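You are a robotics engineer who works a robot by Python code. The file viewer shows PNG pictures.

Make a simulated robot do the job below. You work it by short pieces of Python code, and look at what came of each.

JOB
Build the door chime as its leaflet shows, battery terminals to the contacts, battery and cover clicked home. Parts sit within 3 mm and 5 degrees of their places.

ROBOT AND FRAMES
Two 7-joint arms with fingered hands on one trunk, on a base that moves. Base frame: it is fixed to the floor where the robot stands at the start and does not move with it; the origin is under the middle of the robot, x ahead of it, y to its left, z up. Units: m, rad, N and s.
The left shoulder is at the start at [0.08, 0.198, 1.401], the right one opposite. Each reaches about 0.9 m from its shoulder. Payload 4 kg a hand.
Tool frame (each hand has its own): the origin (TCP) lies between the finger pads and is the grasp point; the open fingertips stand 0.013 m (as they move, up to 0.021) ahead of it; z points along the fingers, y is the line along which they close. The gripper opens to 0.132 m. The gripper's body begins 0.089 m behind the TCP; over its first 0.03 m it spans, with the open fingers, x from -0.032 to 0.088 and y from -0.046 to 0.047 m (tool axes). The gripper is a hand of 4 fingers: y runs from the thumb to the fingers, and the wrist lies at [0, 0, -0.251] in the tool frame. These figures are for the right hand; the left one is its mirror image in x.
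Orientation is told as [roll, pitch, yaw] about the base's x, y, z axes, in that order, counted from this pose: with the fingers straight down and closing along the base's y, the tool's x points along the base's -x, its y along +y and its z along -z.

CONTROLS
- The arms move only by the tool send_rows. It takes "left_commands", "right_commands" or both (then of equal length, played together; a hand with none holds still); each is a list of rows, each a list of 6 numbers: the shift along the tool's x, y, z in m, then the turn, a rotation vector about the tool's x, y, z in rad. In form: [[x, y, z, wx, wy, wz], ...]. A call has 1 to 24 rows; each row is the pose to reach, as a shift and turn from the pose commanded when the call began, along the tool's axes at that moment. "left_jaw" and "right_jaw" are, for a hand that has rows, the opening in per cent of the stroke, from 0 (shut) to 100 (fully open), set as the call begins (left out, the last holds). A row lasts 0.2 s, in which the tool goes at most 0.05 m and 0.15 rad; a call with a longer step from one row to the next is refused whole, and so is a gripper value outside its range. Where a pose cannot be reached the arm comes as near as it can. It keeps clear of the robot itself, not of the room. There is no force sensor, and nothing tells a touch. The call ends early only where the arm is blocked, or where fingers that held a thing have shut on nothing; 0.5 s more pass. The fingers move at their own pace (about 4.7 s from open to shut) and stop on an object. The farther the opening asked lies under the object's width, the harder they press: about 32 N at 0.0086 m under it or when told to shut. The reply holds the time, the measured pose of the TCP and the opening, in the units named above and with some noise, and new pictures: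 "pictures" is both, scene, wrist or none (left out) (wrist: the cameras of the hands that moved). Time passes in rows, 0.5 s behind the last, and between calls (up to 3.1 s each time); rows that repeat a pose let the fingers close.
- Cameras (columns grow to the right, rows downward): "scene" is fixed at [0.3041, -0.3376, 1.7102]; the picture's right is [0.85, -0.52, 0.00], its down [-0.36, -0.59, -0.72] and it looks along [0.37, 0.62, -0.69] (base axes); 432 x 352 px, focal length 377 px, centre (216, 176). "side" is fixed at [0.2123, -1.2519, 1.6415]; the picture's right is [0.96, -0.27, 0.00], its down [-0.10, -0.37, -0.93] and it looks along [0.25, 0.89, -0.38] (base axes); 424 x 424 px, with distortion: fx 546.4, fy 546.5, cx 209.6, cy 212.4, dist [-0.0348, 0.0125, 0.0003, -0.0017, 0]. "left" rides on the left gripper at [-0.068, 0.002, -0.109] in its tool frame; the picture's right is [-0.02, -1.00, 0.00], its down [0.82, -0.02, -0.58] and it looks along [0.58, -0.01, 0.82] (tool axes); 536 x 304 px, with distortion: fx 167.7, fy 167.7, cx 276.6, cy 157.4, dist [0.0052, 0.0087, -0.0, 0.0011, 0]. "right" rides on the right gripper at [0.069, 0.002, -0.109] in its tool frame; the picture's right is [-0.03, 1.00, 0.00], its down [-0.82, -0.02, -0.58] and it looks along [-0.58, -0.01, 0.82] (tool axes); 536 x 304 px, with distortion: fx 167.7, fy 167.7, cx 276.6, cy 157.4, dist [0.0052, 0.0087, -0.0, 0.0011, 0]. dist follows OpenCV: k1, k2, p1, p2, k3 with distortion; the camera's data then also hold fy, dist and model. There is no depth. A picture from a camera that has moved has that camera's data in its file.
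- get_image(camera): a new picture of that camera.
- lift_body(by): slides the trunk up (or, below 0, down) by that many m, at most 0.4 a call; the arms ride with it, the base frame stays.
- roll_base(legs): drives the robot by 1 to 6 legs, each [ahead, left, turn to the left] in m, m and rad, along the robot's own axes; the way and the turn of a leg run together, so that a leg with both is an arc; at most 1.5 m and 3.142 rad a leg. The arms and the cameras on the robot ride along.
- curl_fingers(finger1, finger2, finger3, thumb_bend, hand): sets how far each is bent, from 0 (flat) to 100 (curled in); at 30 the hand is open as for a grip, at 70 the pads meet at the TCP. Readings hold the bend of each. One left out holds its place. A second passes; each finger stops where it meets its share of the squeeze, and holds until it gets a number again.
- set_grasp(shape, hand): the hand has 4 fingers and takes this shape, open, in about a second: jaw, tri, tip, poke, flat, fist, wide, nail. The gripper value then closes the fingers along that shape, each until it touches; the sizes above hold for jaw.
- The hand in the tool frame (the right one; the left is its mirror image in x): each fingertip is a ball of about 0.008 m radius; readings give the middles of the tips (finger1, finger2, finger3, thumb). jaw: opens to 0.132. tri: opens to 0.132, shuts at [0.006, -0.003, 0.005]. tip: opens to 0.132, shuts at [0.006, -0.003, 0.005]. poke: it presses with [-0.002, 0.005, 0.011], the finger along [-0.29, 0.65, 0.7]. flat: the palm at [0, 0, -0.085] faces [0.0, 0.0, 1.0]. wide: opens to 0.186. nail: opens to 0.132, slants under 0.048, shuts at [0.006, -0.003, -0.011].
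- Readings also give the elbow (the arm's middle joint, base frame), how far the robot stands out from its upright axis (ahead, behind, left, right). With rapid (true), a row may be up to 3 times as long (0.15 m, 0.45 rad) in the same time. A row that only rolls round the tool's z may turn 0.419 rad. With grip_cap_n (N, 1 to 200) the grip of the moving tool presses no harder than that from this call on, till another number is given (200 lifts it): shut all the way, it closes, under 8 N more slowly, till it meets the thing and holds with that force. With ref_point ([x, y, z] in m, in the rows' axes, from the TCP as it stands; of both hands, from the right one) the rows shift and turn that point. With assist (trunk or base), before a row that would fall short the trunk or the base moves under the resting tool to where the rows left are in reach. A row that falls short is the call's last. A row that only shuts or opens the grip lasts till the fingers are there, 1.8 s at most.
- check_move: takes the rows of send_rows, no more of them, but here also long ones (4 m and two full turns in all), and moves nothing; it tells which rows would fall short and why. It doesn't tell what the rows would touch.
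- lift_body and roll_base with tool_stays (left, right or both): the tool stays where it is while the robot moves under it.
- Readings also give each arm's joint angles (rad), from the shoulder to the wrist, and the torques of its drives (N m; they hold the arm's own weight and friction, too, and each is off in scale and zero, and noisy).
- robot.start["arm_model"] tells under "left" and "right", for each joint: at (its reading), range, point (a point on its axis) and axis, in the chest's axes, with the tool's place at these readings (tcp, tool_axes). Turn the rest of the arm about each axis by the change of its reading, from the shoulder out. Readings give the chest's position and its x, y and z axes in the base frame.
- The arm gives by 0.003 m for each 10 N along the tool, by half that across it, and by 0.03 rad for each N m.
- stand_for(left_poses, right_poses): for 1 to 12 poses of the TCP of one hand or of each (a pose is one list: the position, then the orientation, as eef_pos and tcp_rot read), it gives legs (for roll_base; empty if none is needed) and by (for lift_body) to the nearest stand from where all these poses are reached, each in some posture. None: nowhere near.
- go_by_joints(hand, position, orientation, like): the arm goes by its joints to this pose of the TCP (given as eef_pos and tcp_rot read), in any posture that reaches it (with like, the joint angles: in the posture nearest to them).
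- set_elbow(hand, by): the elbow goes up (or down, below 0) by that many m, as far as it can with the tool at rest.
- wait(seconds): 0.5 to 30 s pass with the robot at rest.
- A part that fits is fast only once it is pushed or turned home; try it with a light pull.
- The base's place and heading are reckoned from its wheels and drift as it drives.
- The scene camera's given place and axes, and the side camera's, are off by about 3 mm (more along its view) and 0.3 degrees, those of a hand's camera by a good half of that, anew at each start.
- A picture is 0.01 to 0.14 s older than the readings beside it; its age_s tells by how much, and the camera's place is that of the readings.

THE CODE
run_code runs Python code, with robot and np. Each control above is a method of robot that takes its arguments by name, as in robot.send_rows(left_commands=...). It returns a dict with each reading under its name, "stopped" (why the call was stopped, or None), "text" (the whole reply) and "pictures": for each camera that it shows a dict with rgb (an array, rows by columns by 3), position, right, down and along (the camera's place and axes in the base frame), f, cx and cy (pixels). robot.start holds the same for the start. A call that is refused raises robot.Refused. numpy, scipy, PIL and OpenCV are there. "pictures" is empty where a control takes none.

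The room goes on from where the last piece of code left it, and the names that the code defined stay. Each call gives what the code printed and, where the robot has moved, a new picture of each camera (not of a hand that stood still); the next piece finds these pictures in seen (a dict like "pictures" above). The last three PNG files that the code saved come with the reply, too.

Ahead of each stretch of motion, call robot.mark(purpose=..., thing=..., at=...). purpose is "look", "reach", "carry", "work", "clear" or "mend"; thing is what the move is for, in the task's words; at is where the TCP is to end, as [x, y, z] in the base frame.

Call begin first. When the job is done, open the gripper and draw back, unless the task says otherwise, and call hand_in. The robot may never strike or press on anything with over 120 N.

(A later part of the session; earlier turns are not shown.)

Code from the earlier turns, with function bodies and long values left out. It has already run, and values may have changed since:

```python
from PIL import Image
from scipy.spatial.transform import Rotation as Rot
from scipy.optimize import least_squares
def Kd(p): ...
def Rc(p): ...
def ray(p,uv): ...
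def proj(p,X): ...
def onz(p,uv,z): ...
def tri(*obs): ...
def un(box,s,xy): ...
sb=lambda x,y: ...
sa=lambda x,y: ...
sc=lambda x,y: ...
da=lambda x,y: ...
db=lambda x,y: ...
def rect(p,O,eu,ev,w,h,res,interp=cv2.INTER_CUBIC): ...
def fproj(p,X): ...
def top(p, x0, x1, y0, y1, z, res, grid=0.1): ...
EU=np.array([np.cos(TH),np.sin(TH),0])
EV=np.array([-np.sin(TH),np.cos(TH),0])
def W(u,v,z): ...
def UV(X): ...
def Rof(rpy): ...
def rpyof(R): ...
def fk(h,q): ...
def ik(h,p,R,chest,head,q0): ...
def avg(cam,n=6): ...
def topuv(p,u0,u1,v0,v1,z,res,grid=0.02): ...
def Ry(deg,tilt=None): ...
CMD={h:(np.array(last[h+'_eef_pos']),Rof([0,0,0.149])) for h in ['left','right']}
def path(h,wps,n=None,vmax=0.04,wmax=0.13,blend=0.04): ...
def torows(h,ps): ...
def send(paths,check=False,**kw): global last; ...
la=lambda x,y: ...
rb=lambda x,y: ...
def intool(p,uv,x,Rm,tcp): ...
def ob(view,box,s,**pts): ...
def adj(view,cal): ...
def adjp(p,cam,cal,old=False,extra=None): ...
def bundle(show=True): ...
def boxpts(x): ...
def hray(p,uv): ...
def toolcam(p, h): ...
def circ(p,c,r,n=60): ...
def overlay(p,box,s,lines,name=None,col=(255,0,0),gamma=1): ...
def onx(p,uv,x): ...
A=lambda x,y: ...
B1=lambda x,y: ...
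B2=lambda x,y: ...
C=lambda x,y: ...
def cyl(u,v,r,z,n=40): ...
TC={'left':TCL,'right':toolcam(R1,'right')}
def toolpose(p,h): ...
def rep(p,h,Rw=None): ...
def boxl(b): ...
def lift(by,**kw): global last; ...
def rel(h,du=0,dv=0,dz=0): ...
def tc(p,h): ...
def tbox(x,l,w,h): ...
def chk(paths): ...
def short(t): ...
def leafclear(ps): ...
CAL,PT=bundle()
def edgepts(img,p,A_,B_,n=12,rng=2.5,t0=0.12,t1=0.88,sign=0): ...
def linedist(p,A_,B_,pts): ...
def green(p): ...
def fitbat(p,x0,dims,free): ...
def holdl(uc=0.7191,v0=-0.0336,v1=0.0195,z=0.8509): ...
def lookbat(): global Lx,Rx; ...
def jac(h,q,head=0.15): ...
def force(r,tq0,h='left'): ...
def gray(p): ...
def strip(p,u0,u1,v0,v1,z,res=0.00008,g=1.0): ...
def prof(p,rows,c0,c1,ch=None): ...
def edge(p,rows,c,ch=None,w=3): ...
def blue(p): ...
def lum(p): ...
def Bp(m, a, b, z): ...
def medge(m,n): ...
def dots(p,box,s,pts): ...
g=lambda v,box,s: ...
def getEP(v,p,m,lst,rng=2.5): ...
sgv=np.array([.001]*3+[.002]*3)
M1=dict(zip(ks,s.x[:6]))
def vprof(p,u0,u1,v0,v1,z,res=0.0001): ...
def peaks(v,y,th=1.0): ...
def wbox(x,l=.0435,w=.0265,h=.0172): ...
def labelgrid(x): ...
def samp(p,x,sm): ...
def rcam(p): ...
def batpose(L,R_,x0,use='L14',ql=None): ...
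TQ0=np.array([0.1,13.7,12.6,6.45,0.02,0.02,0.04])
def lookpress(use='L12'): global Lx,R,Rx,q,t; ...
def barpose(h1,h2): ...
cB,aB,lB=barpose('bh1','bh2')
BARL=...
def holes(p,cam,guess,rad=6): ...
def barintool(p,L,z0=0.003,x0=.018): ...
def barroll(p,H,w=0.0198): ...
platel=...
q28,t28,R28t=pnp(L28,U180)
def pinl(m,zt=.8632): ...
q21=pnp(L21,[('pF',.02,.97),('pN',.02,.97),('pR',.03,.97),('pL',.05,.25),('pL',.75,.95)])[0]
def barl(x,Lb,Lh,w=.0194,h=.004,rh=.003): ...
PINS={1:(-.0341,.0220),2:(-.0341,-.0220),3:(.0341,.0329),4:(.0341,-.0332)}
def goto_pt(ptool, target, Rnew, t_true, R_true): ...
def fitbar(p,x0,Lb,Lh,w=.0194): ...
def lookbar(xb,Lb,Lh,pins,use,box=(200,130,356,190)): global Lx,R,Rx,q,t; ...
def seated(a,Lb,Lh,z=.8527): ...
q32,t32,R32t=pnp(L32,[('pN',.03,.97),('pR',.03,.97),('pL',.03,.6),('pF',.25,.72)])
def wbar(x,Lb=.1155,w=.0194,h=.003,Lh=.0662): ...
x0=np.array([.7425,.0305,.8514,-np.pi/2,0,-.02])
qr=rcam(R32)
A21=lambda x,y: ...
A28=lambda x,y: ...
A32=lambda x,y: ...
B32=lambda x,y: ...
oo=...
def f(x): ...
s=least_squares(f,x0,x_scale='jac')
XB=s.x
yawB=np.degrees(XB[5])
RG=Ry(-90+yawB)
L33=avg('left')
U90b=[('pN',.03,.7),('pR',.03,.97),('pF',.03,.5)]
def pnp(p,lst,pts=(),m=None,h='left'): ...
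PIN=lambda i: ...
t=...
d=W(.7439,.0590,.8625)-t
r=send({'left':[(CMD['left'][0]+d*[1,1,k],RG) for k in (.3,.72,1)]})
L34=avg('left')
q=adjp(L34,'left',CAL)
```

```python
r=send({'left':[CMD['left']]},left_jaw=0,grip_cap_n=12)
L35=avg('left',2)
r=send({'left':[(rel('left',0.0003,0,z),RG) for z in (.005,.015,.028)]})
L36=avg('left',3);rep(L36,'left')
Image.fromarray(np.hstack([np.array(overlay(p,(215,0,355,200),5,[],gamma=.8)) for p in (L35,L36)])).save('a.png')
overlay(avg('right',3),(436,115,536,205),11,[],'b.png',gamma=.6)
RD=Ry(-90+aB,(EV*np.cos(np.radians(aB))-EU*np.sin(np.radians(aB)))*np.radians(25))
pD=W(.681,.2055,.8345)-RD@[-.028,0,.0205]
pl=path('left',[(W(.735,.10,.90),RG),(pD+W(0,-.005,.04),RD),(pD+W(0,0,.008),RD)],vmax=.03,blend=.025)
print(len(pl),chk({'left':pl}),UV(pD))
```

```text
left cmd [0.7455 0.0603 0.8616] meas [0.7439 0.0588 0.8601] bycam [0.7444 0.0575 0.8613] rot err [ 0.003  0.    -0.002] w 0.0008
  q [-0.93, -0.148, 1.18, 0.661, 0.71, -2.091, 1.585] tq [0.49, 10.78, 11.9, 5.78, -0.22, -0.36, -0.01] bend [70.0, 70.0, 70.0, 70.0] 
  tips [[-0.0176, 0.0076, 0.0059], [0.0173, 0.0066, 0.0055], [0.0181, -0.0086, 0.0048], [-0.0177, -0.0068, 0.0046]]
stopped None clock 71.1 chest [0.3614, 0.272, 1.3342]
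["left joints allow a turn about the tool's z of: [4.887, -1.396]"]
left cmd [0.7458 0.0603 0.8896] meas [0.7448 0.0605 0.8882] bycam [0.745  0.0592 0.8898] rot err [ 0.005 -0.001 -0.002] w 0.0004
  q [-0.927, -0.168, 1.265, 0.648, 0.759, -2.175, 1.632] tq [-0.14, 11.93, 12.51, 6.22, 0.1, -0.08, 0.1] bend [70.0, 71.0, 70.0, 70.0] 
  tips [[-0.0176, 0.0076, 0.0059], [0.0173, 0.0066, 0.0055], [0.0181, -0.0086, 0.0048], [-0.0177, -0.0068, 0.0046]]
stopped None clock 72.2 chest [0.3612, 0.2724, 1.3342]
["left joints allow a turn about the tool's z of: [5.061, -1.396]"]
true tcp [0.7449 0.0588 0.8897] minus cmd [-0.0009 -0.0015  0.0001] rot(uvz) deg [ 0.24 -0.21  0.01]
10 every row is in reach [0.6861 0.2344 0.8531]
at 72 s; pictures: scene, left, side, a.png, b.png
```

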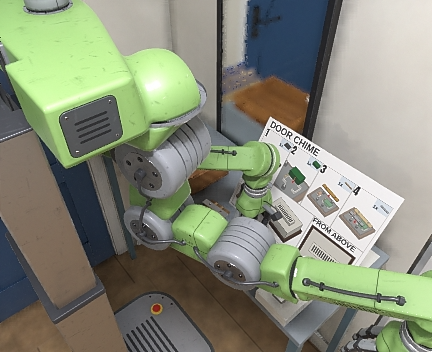

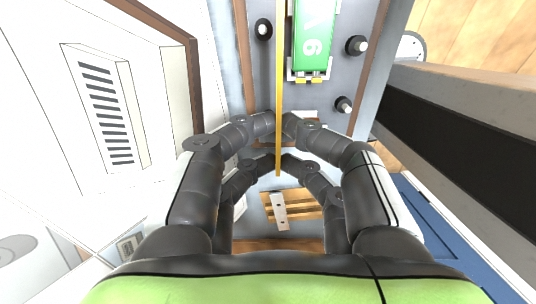

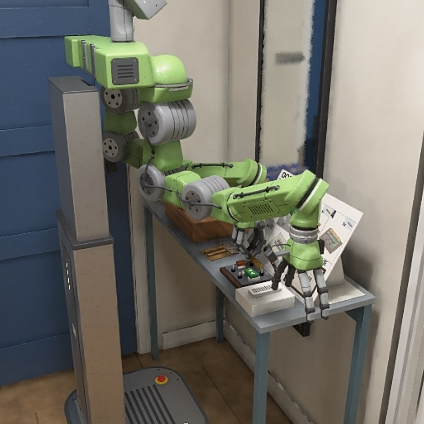

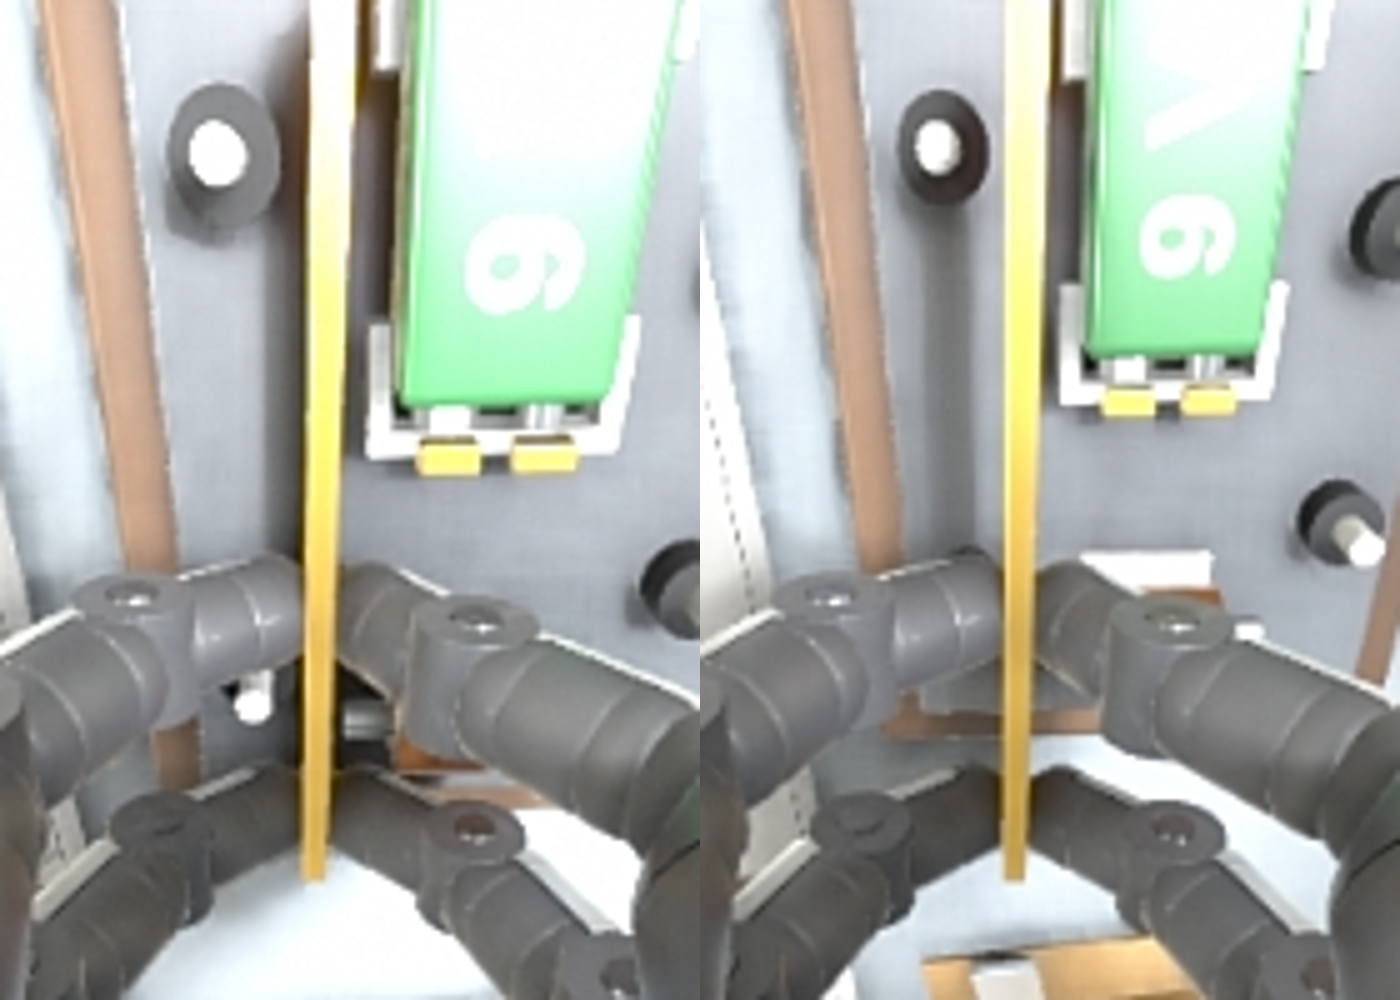

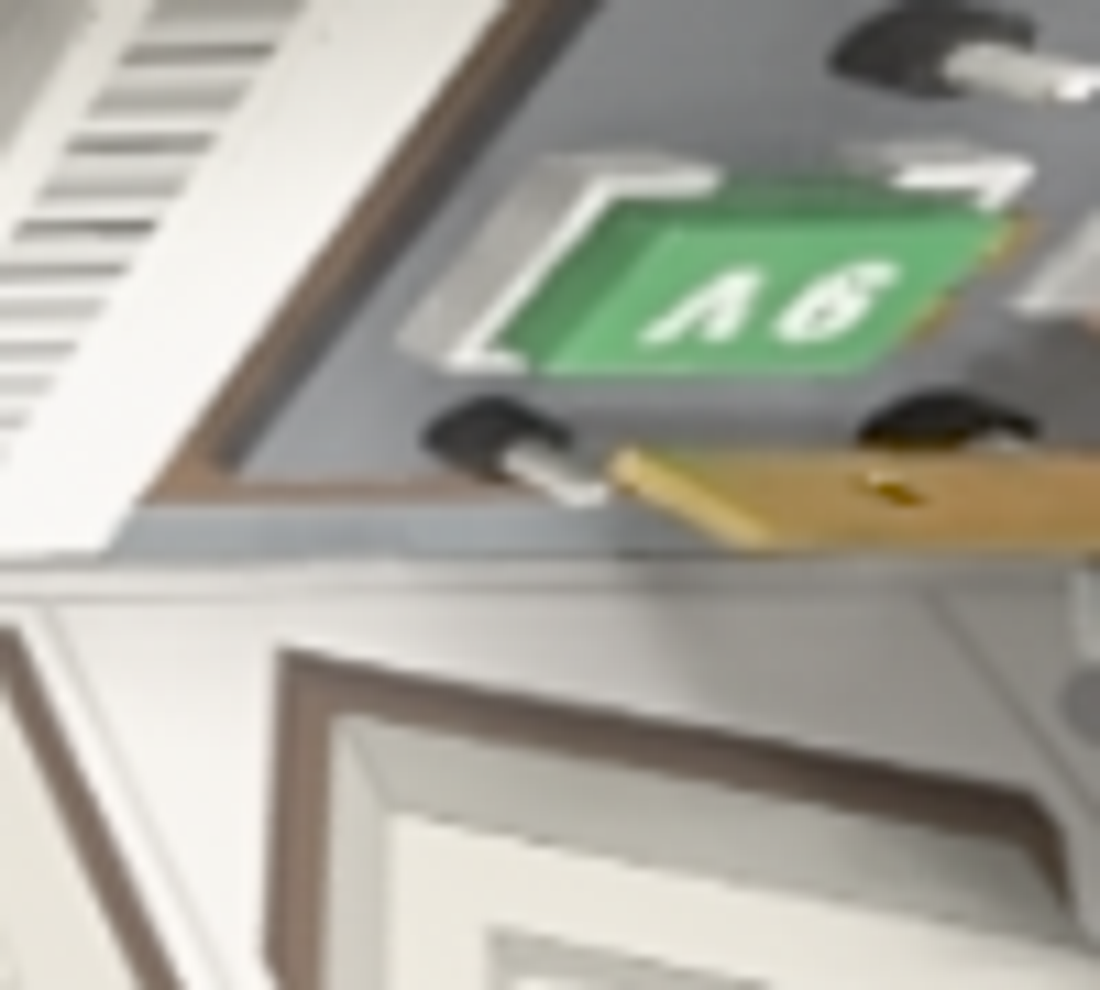

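```python
robot.mark(purpose='mend',thing='brass bar',at=list(pD))
r=send({'left':pl})
L37=avg('left');t,R=rep(L37,'left');q=adjp(L37,'left',CAL)
print('lower edge',[UV(t+R@[x,0,.0205]) for x in (-.086,-.028,.03)])
overlay(q,(170,0,400,200),5,BARL[1:2],'a.png',gamma=.8)
D37=avg('side');overlay(adjp(D37,'side',CAL,True),(190,225,250,275),20,[[t+R@[x,0,z] for x,z in [(-.086,.001),(-.086,.0205),(.03,.0205),(.03,.001),(-.086,.001)]]],'b.png',gamma=.7)
TQ1=np.array(r['left_joint torques'])
```

```text
left cmd [0.6861 0.2344 0.8611] meas [0.685  0.2338 0.8616] bycam [0.684  0.2326 0.8613] rot err [-0.     0.005 -0.001] w 0.0004
  q [-0.496, -0.644, 1.517, 0.717, 1.279, -2.538, 1.684] tq [-0.08, 6.89, 12.9, 5.6, 0.25, 0.18, -0.05] bend [70.0, 71.0, 70.0, 71.0] 
  tips [[-0.0176, 0.0076, 0.0059], [0.0173, 0.0066, 0.0055], [0.0181, -0.0086, 0.0048], [-0.0177, -0.0068, 0.0046]]
stopped None clock 75.0 chest [0.3611, 0.2727, 1.3339]
["left joints allow a turn about the tool's z of: [4.887, -1.396]"]
true tcp [0.6839 0.2327 0.8614] minus cmd [-0.0022 -0.0017  0.0003] rot(uvz) deg [ 0.32  0.14 -0.01]
lower edge [array([0.6859, 0.1464, 0.8424]), array([0.6787, 0.204 , 0.8427]), array([0.6716, 0.2615, 0.843 ])]
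at 75 s; pictures: scene, left, side, a.png, b.png
```

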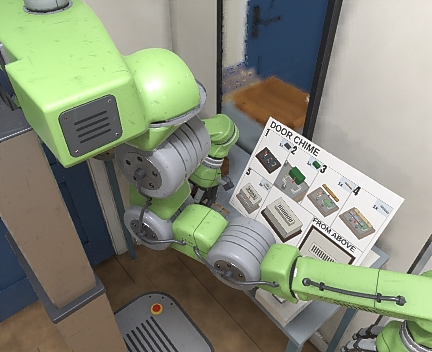

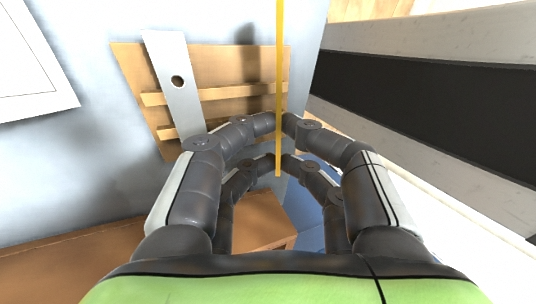

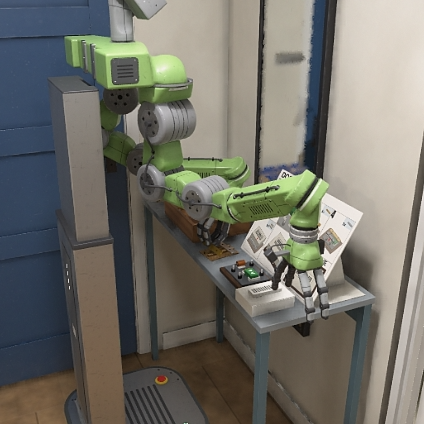

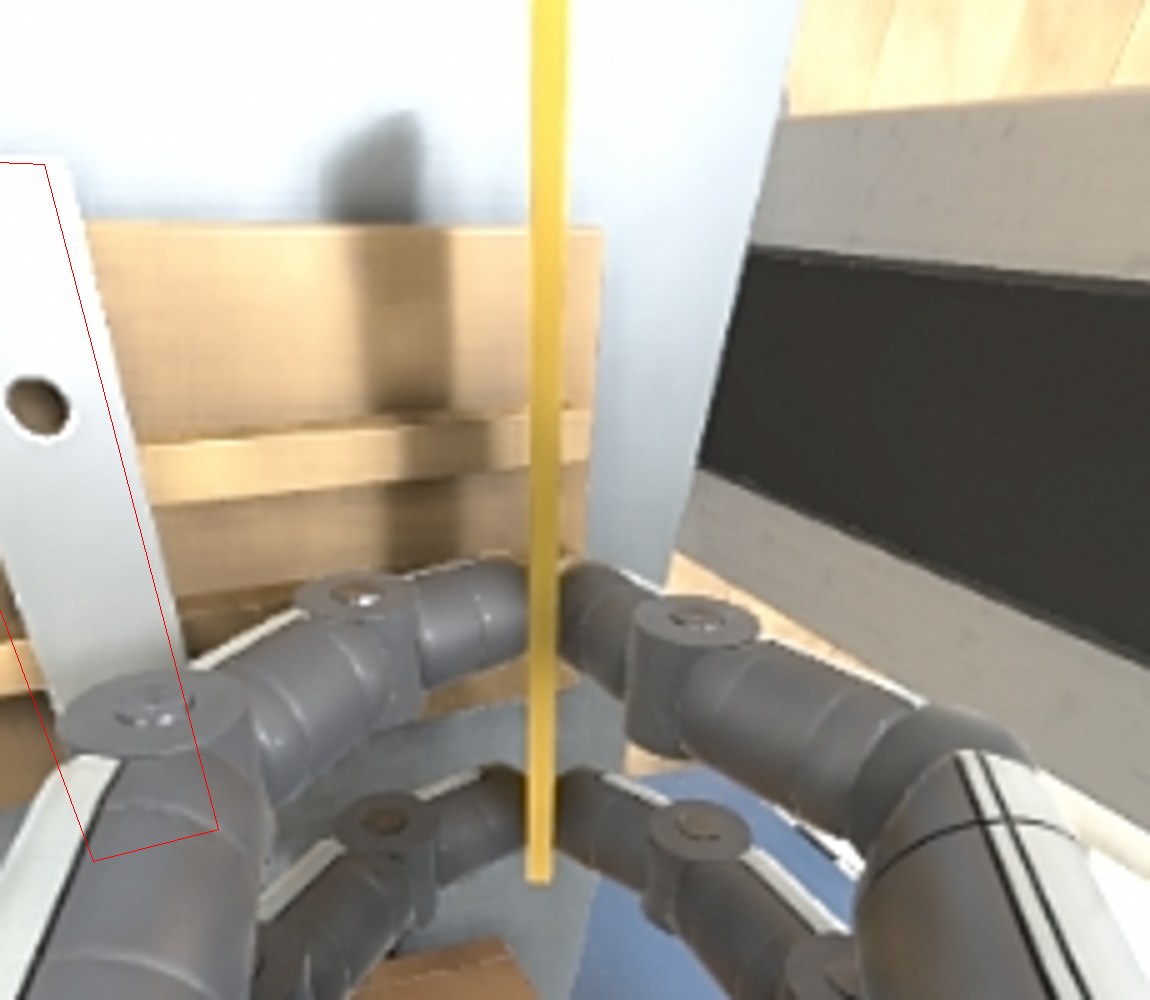

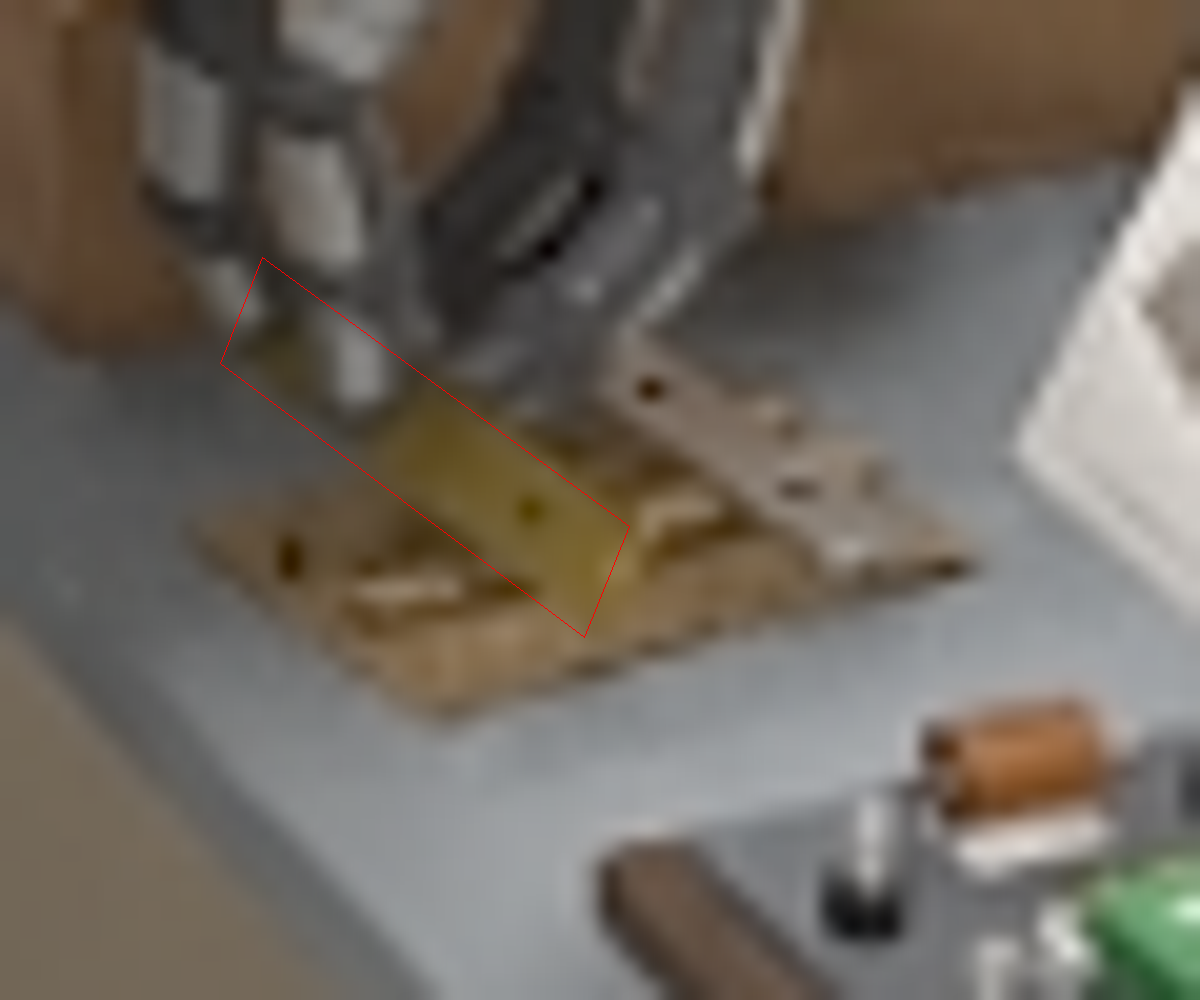

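```python
r=send({'left':[(rel('left',0.004,0.0015,-0.005),RD),(rel('left',0.005,0.002,-0.0088),RD)]});print('F',force(r,TQ1))
p=avg('left',2);rep(p,'left')
r=send({'left':[CMD['left']]},left_jaw=10);print('F',force(r,TQ1))
L38=avg('left');t,R=rep(L38,'left')
Image.fromarray(np.hstack([np.array(overlay(x,(200,0,340,200),5,[],gamma=.8)) for x in (p,L38)])).save('a.png')
overlay(avg('side'),(190,225,250,275),20,[],'b.png',gamma=.7)
```

```text
left cmd [0.6911 0.2364 0.8523] meas [0.6894 0.2343 0.8534] bycam [0.6891 0.233  0.8536] rot err [ 0.001  0.001 -0.003] w 0.0004
  q [-0.485, -0.616, 1.473, 0.724, 1.255, -2.513, 1.649] tq [-0.18, 6.54, 11.55, 6.09, 0.25, 0.07, -0.01] bend [70.0, 71.0, 70.0, 71.0] 
  tips [[-0.0176, 0.0076, 0.0059], [0.0173, 0.0066, 0.0055], [0.0181, -0.0086, 0.0048], [-0.0177, -0.0068, 0.0046]]
stopped None clock 75.9 chest [0.3611, 0.2727, 1.3339]
["left joints allow a turn about the tool's z of: [4.887, -1.396]"]
F [ 0.91 -0.48 -0.23 -0.01  0.04 -0.03]
true tcp [0.6889 0.2326 0.8535] minus cmd [-0.0022 -0.0037  0.0012] rot(uvz) deg [ 0.07 -0.01 -0.13]
left cmd [0.6911 0.2364 0.8523] meas [0.6896 0.2343 0.8529] bycam [0.6893 0.2329 0.8531] rot err [-0.001  0.    -0.003] w 0.0131
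  q [-0.485, -0.616, 1.47, 0.726, 1.253, -2.512, 1.646] tq [-0.02, 5.97, 11.37, 5.94, 0.25, 0.04, 0.01] bend [66.0, 66.0, 66.0, 66.0] 
  tips [[-0.0183, 0.014, 0.0051], [0.0179, 0.0142, 0.0047], [0.0187, -0.0145, 0.0049], [-0.0183, -0.0141, 0.0055]]
stopped None clock 77.2 chest [0.361, 0.2727, 1.3339]
["left joints allow a turn about the tool's z of: [4.887, -1.396]"]
F [ 1.41 -0.8  -0.07  0.02  0.04 -0.06]
true tcp [0.6892 0.2326 0.8531] minus cmd [-0.002  -0.0037  0.0008] rot(uvz) deg [ 0.01 -0.04 -0.14]
at 77 s; pictures: scene, left, side, a.png, b.png
```

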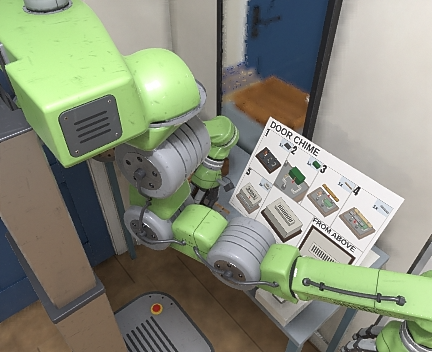

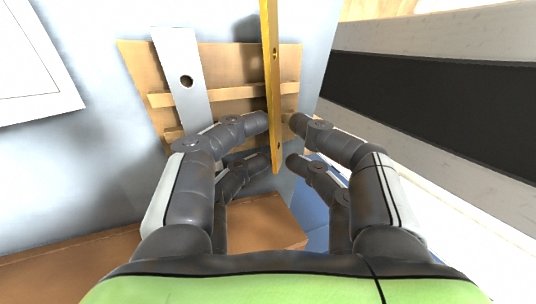

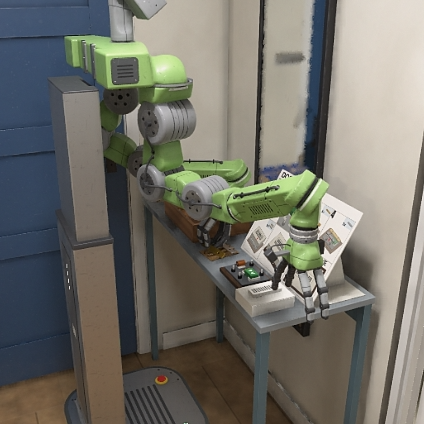

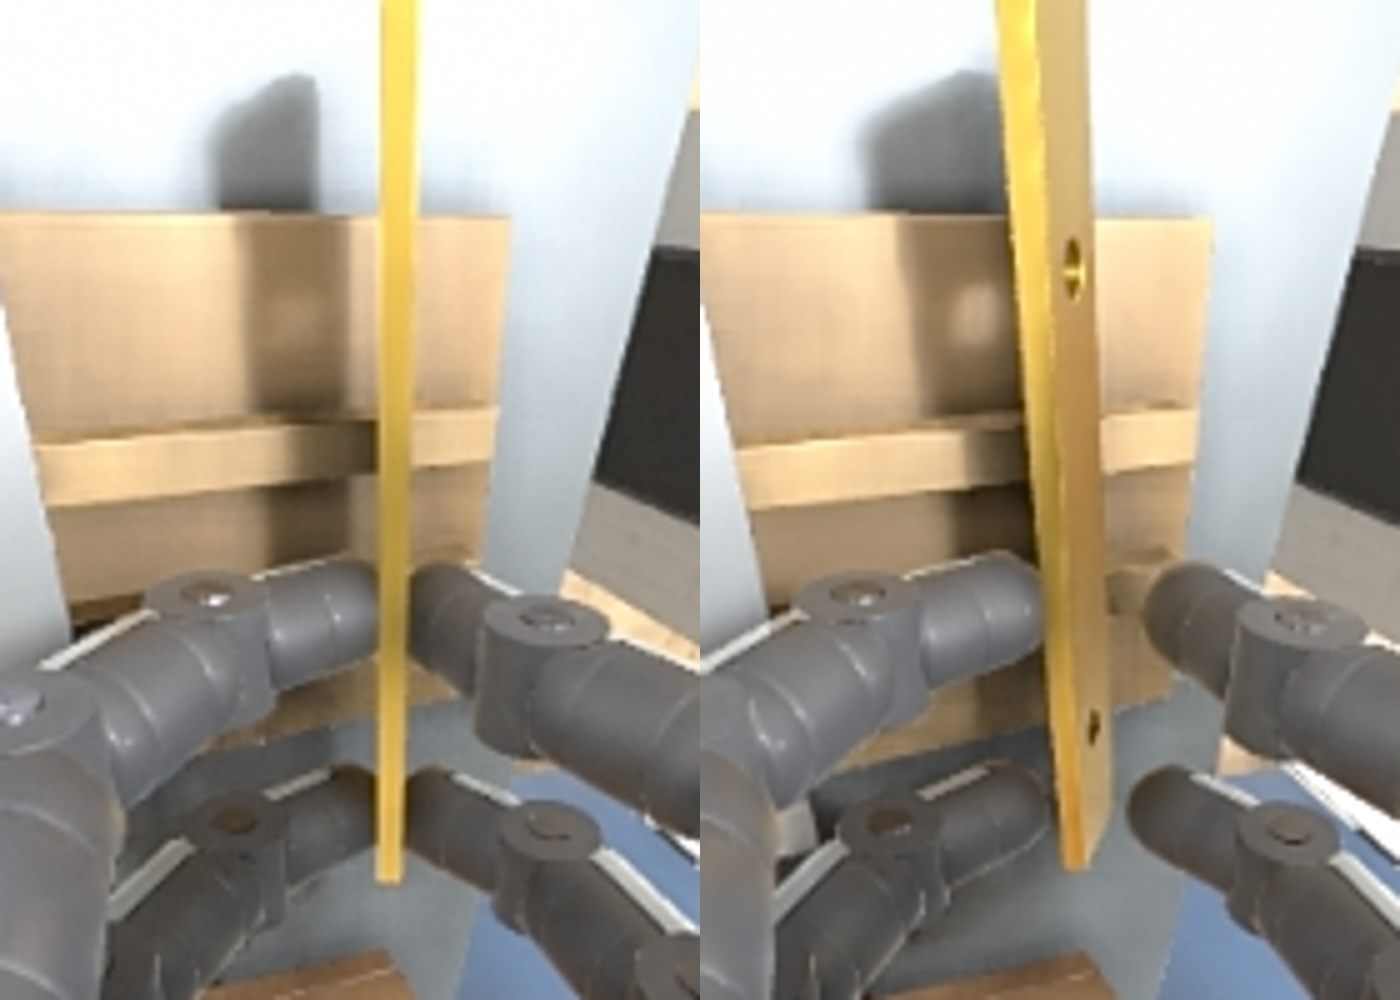

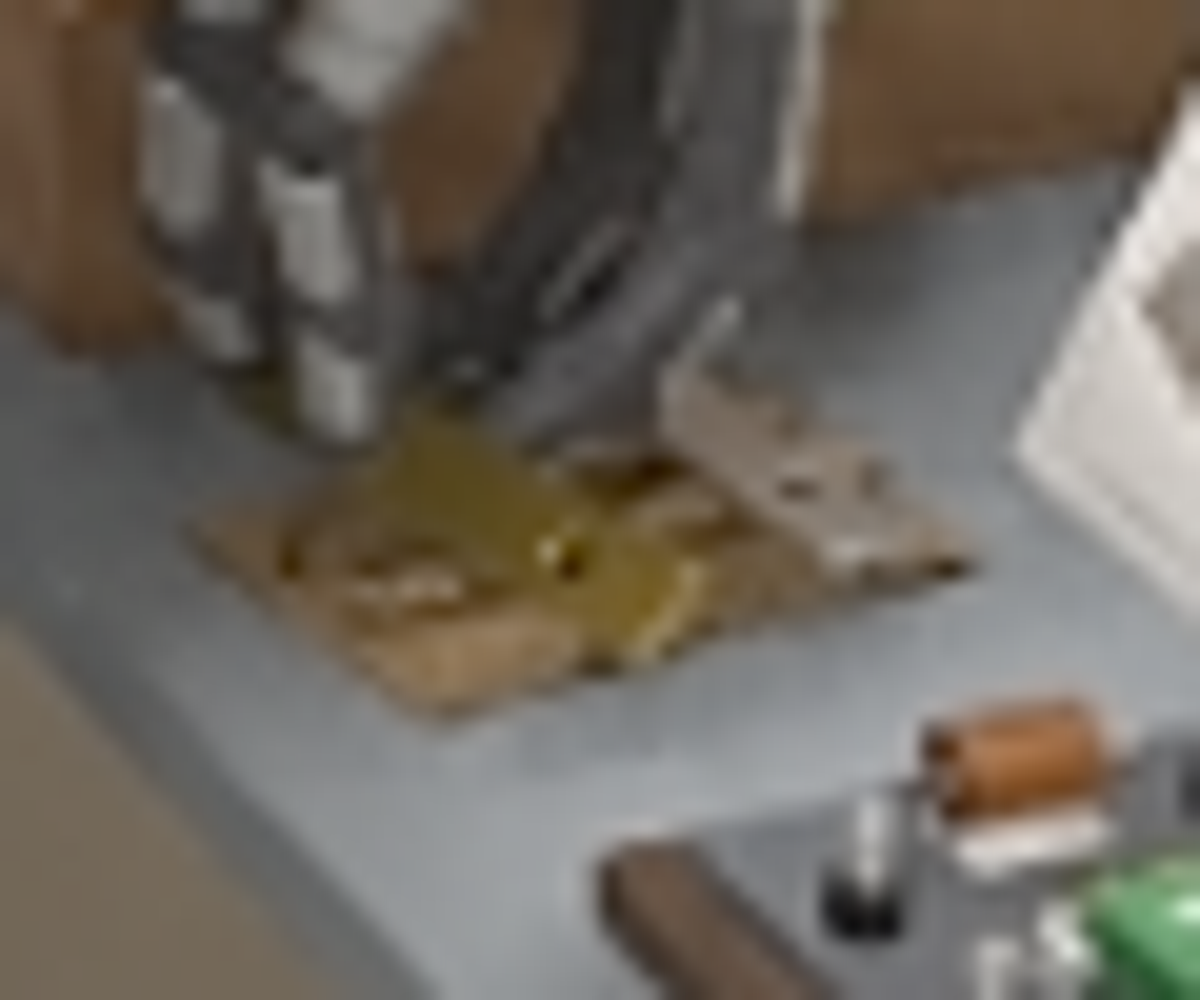

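```python
RD2=Ry(-90+aB-5,(EV*np.cos(np.radians(aB))-EU*np.sin(np.radians(aB)))*np.radians(20))
r=send({'left':[(rel('left',0.004,0.0005,0.0005),RD),(rel('left',0.009,0.001,0.002),RD),(rel('left',0.014,0.0015,0.008),RD),(rel('left',0.012,-0.003,0.022),RD2)]})
L39=avg('left');t,R=rep(L39,'left');q=adjp(L39,'left',CAL)
topuv(q,.65,.77,.13,.28,.835,.00015).save('a.png')
overlay(avg('side'),(190,225,250,275),20,[],'b.png',gamma=.7)
```

```text
left cmd [0.7031 0.2334 0.8743] meas [0.7026 0.2321 0.8754] bycam [0.7022 0.2314 0.874 ] rot err [ 0.002  0.001 -0.002] w 0.0133
  q [-0.508, -0.651, 1.508, 0.812, 1.236, -2.546, 1.613] tq [-0.43, 6.39, 11.43, 6.11, 0.14, 0.15, -0.03] bend [66.0, 66.0, 66.0, 66.0] 
  tips [[-0.0183, 0.014, 0.0051], [0.0178, 0.0154, 0.0051], [0.0187, -0.0145, 0.0049], [-0.0178, -0.0148, 0.0049]]
stopped None clock 79.4 chest [0.361, 0.2727, 1.3339]
["left joints allow a turn about the tool's z of: [4.887, -1.396]"]
true tcp [0.7017 0.2313 0.8742] minus cmd [-0.0015 -0.0021 -0.0001] rot(uvz) deg [0.3  0.07 0.09]
at 79 s; pictures: scene, left, side, a.png, b.png
```

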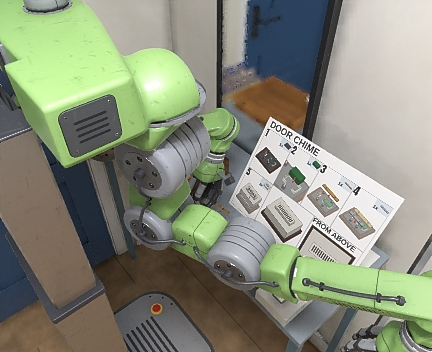

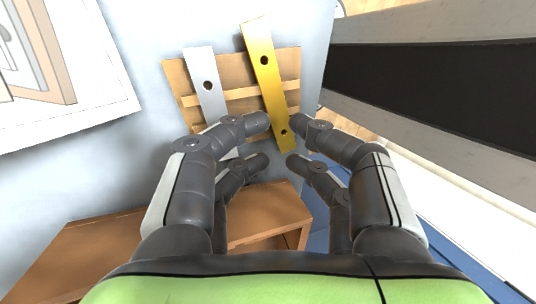

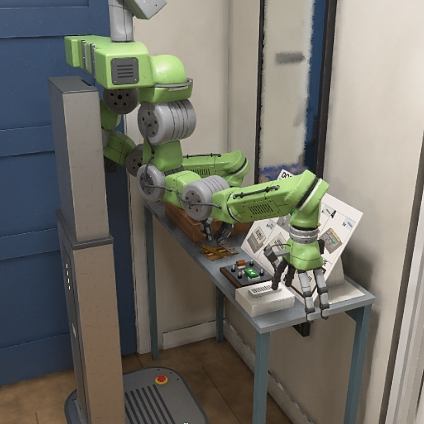

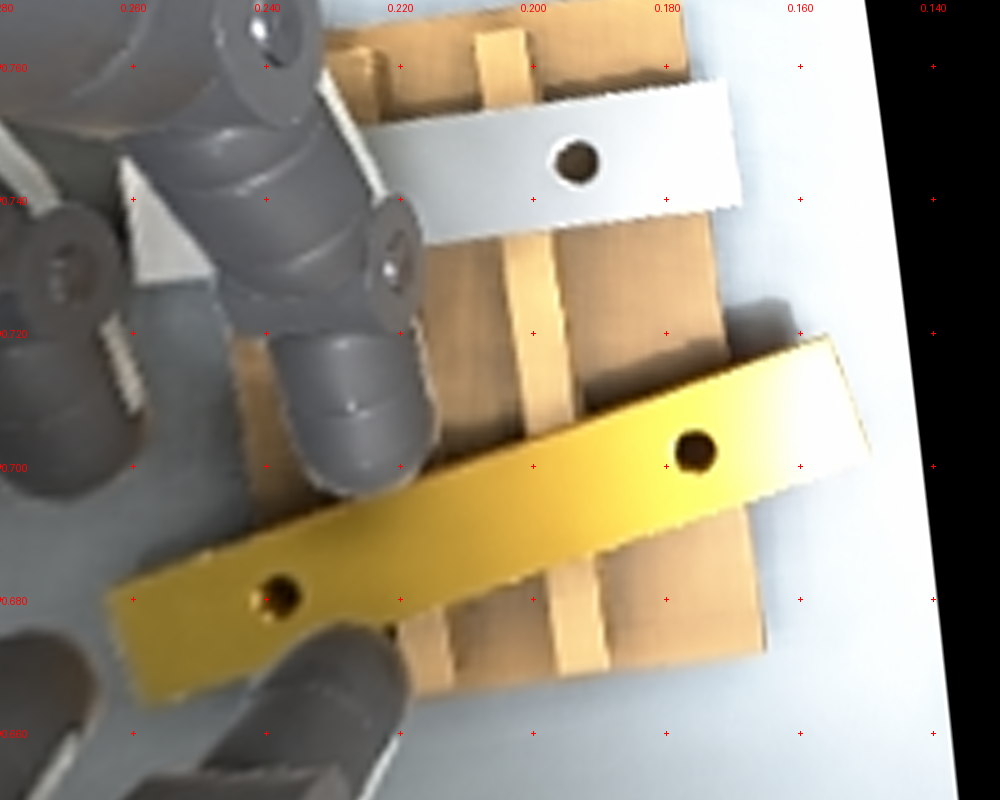

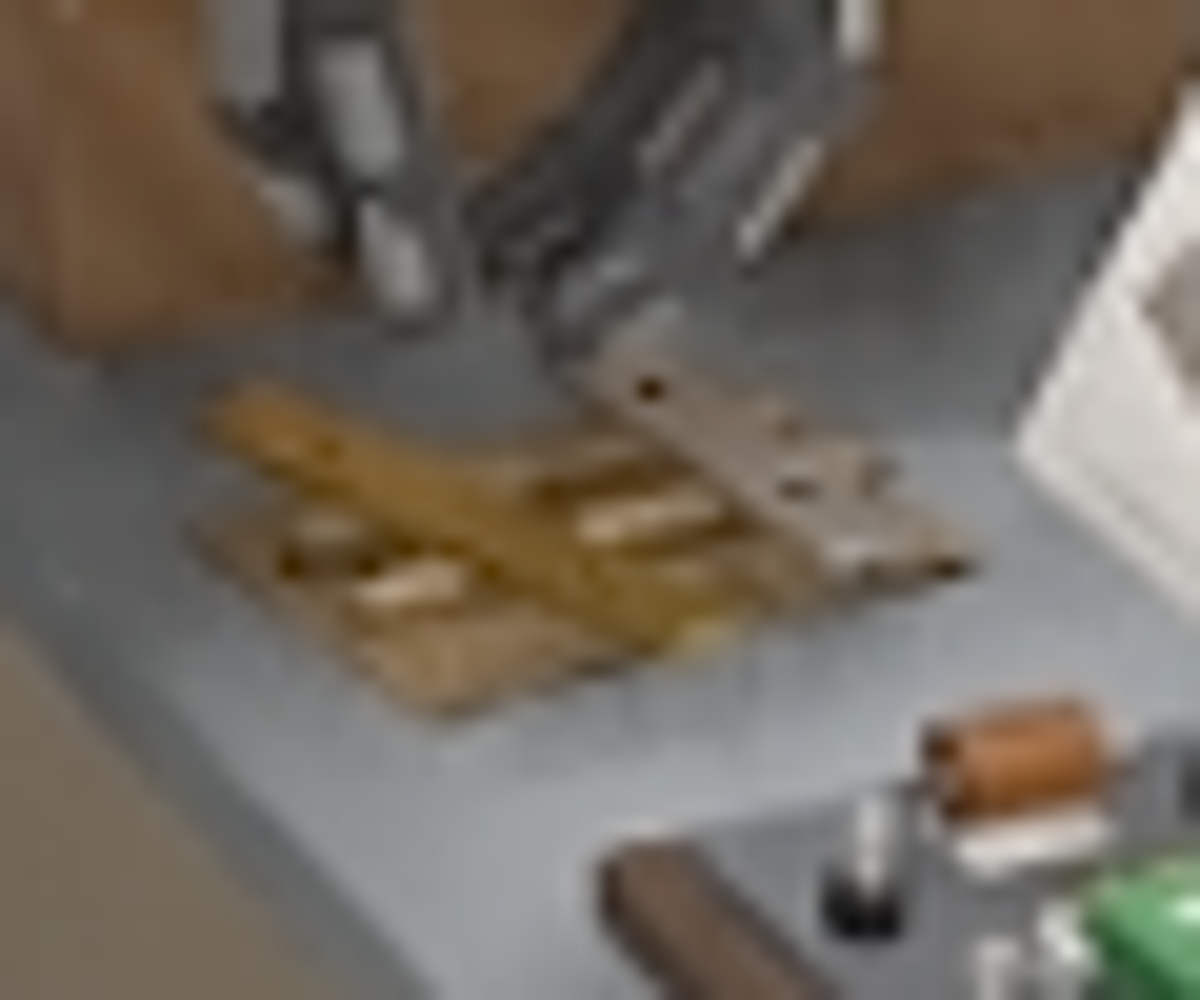

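```python
RB2=Ry(-180+19.3);pB2=W(.6928,.2078,.8345)-RB2@[.018,0,0]+W(.0006,.0009,.0033)
robot.mark(purpose='reach',thing='brass bar',at=list(pB2))
pl=path('left',[(pB2+W(0.008,0.005,.045),Ry(-135,EV*.08)),(pB2+W(0,0,.03),RB2),(pB2+W(0,0,.016),RB2)],vmax=.016,blend=.012)
print(len(pl),chk({'left':pl}))
r=send({'left':pl},left_jaw=100,grip_cap_n=15)
L40=avg('left');H,uv=barintool(L40,lB,z0=.019)
overlay(tc(L40,'left'),(170,100,390,210),6,[[h] for h in H],'a.png')
```

```text
14 every row is in reach
left cmd [0.6764 0.2028 0.8538] meas [0.6753 0.2017 0.853 ] bycam [0.6753 0.2012 0.8531] rot err [0.001 0.002 0.   ] w 0.1315
  q [-0.826, -0.7, 1.077, 1.452, 0.848, -2.311, 0.436] tq [-0.18, 2.96, 9.77, 6.67, -0.09, 0.04, 0.08] bend [30.0, 30.0, 30.0, 30.0] 
  tips [[-0.0184, 0.0744, 0.0058], [0.0181, 0.0747, 0.0049], [0.0178, -0.0738, 0.0052], [-0.0184, -0.0736, 0.0049]]
stopped None clock 82.6 chest [0.3608, 0.2726, 1.3339]
["left joints allow a turn about the tool's z of: [3.84, -2.793]"]
holes px [[241.74, 154.47], [313.03, 155.88]] tool [[0.0199, 0.0327, 0.0181], [0.0199, -0.0335, 0.0181]]
at 83 s; pictures: scene, left, side, a.png
```

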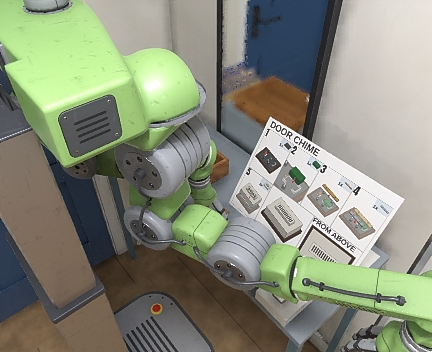

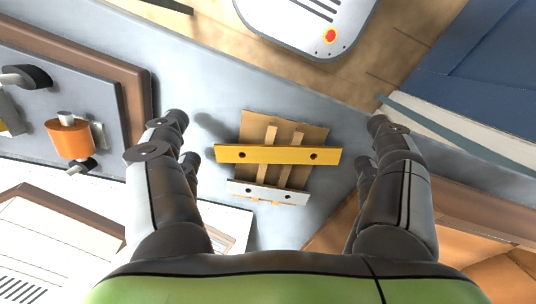

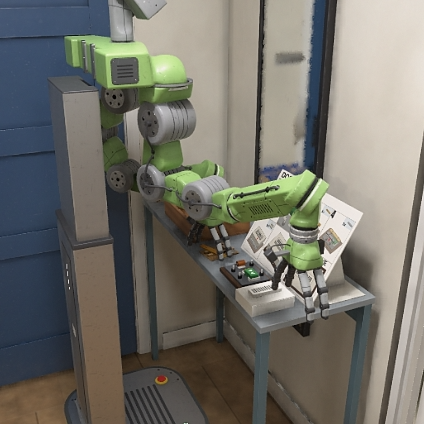

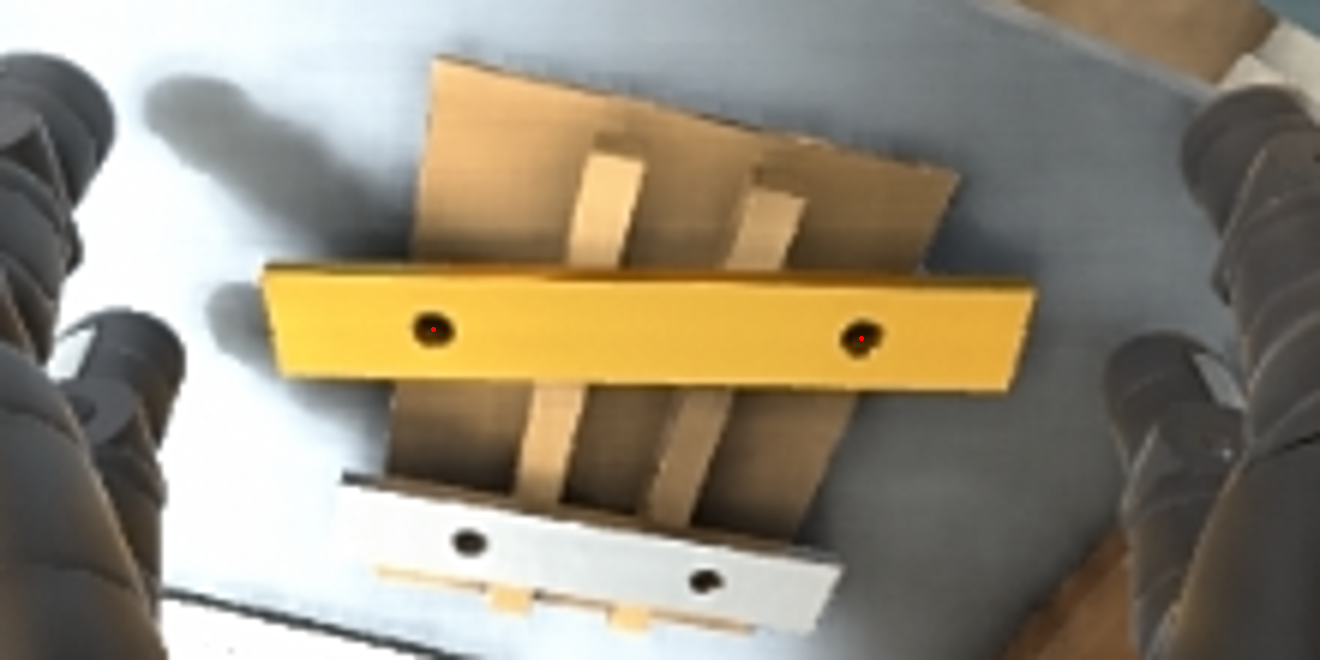

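```python
d=RB2@[.0019,-.0004,.0152]
r=send({'left':[(CMD['left'][0]+d*[1,1,k],RB2) for k in (.55,1)]})
p=avg('left',3);H,uv=barintool(p,lB)
if abs(H[:,0].mean()-.018)<.0012 and abs(H[0,2]-.003)<.0015:
    r=send({'left':[CMD['left']]},left_jaw=82)
    robot.mark(purpose='carry',thing='brass bar',at=list(W(.7355,.0205,.856)))
    r=send({'left':[(rel('left',0,0,0.004),RB2),(rel('left',0,0,0.012),RB2)]})
L41=avg('left');H,uv=barintool(L41,lB);barroll(L41,H)
Image.fromarray(np.vstack([np.array(overlay(tc(x,'left'),(160,100,400,200),6,[])) for x in (p,L41)])).save('a.png')
```

```text
left cmd [0.6781 0.2038 0.8386] meas [0.6754 0.2038 0.8368] bycam [0.6752 0.2027 0.8387] rot err [0.001 0.002 0.002] w 0.1315
  q [-0.819, -0.682, 1.028, 1.449, 0.812, -2.251, 0.393] tq [-0.47, 3.34, 9.77, 6.44, -0.1, 0.03, -0.01] bend [30.0, 30.0, 30.0, 30.0] 
  tips [[-0.0184, 0.0744, 0.0058], [0.0181, 0.0747, 0.0049], [0.0178, -0.0738, 0.0052], [-0.0184, -0.0736, 0.0049]]
stopped None clock 83.3 chest [0.3608, 0.2727, 1.3339]
["left joints allow a turn about the tool's z of: [3.665, -2.793]"]
holes px [[236.45, 163.3], [314.47, 165.05]] tool [[0.0184, 0.0344, 0.0026], [0.0187, -0.0318, 0.0026]]
left cmd [0.6781 0.2038 0.8386] meas [0.6754 0.2039 0.837 ] bycam [0.675  0.2027 0.8388] rot err [0.001 0.002 0.   ] w 0.1089
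  q [-0.819, -0.682, 1.028, 1.449, 0.81, -2.251, 0.393] tq [0.22, 3.79, 9.99, 6.56, -0.05, -0.01, 0.04] bend [37.0, 36.0, 36.0, 36.0] 
  tips [[-0.0185, 0.0619, 0.0048], [0.0177, 0.064, 0.0035], [0.0175, -0.0644, 0.0042], [-0.0186, -0.0618, 0.0059]]
stopped None clock 85.4 chest [0.3607, 0.2727, 1.3339]
["left joints allow a turn about the tool's z of: [3.665, -2.793]"]
left cmd [0.6781 0.2038 0.8506] meas [0.6765 0.2029 0.85  ] bycam [0.6753 0.2026 0.8493] rot err [0.001 0.002 0.   ] w 0.1094
  q [-0.82, -0.702, 1.07, 1.45, 0.84, -2.295, 0.422] tq [0.06, 3.9, 10.26, 6.44, -0.03, -0.02, 0.05] bend [37.0, 37.0, 36.0, 37.0] 
  tips [[-0.0185, 0.0619, 0.0048], [0.0181, 0.0636, 0.005], [0.0175, -0.0638, 0.0048], [-0.0186, -0.0618, 0.0059]]
stopped None clock 87.0 chest [0.3607, 0.2727, 1.3339]
["left joints allow a turn about the tool's z of: [3.665, -2.793]"]
holes px [[237.39, 165.52], [316.83, 166.86]] tool [[0.0185, 0.033, -0.0003], [0.0183, -0.0332, -0.0003]]
edges x [0.0087 0.0281] width 0.01944 mid-hole 4e-05
at 87 s; pictures: scene, left, side, a.png
```

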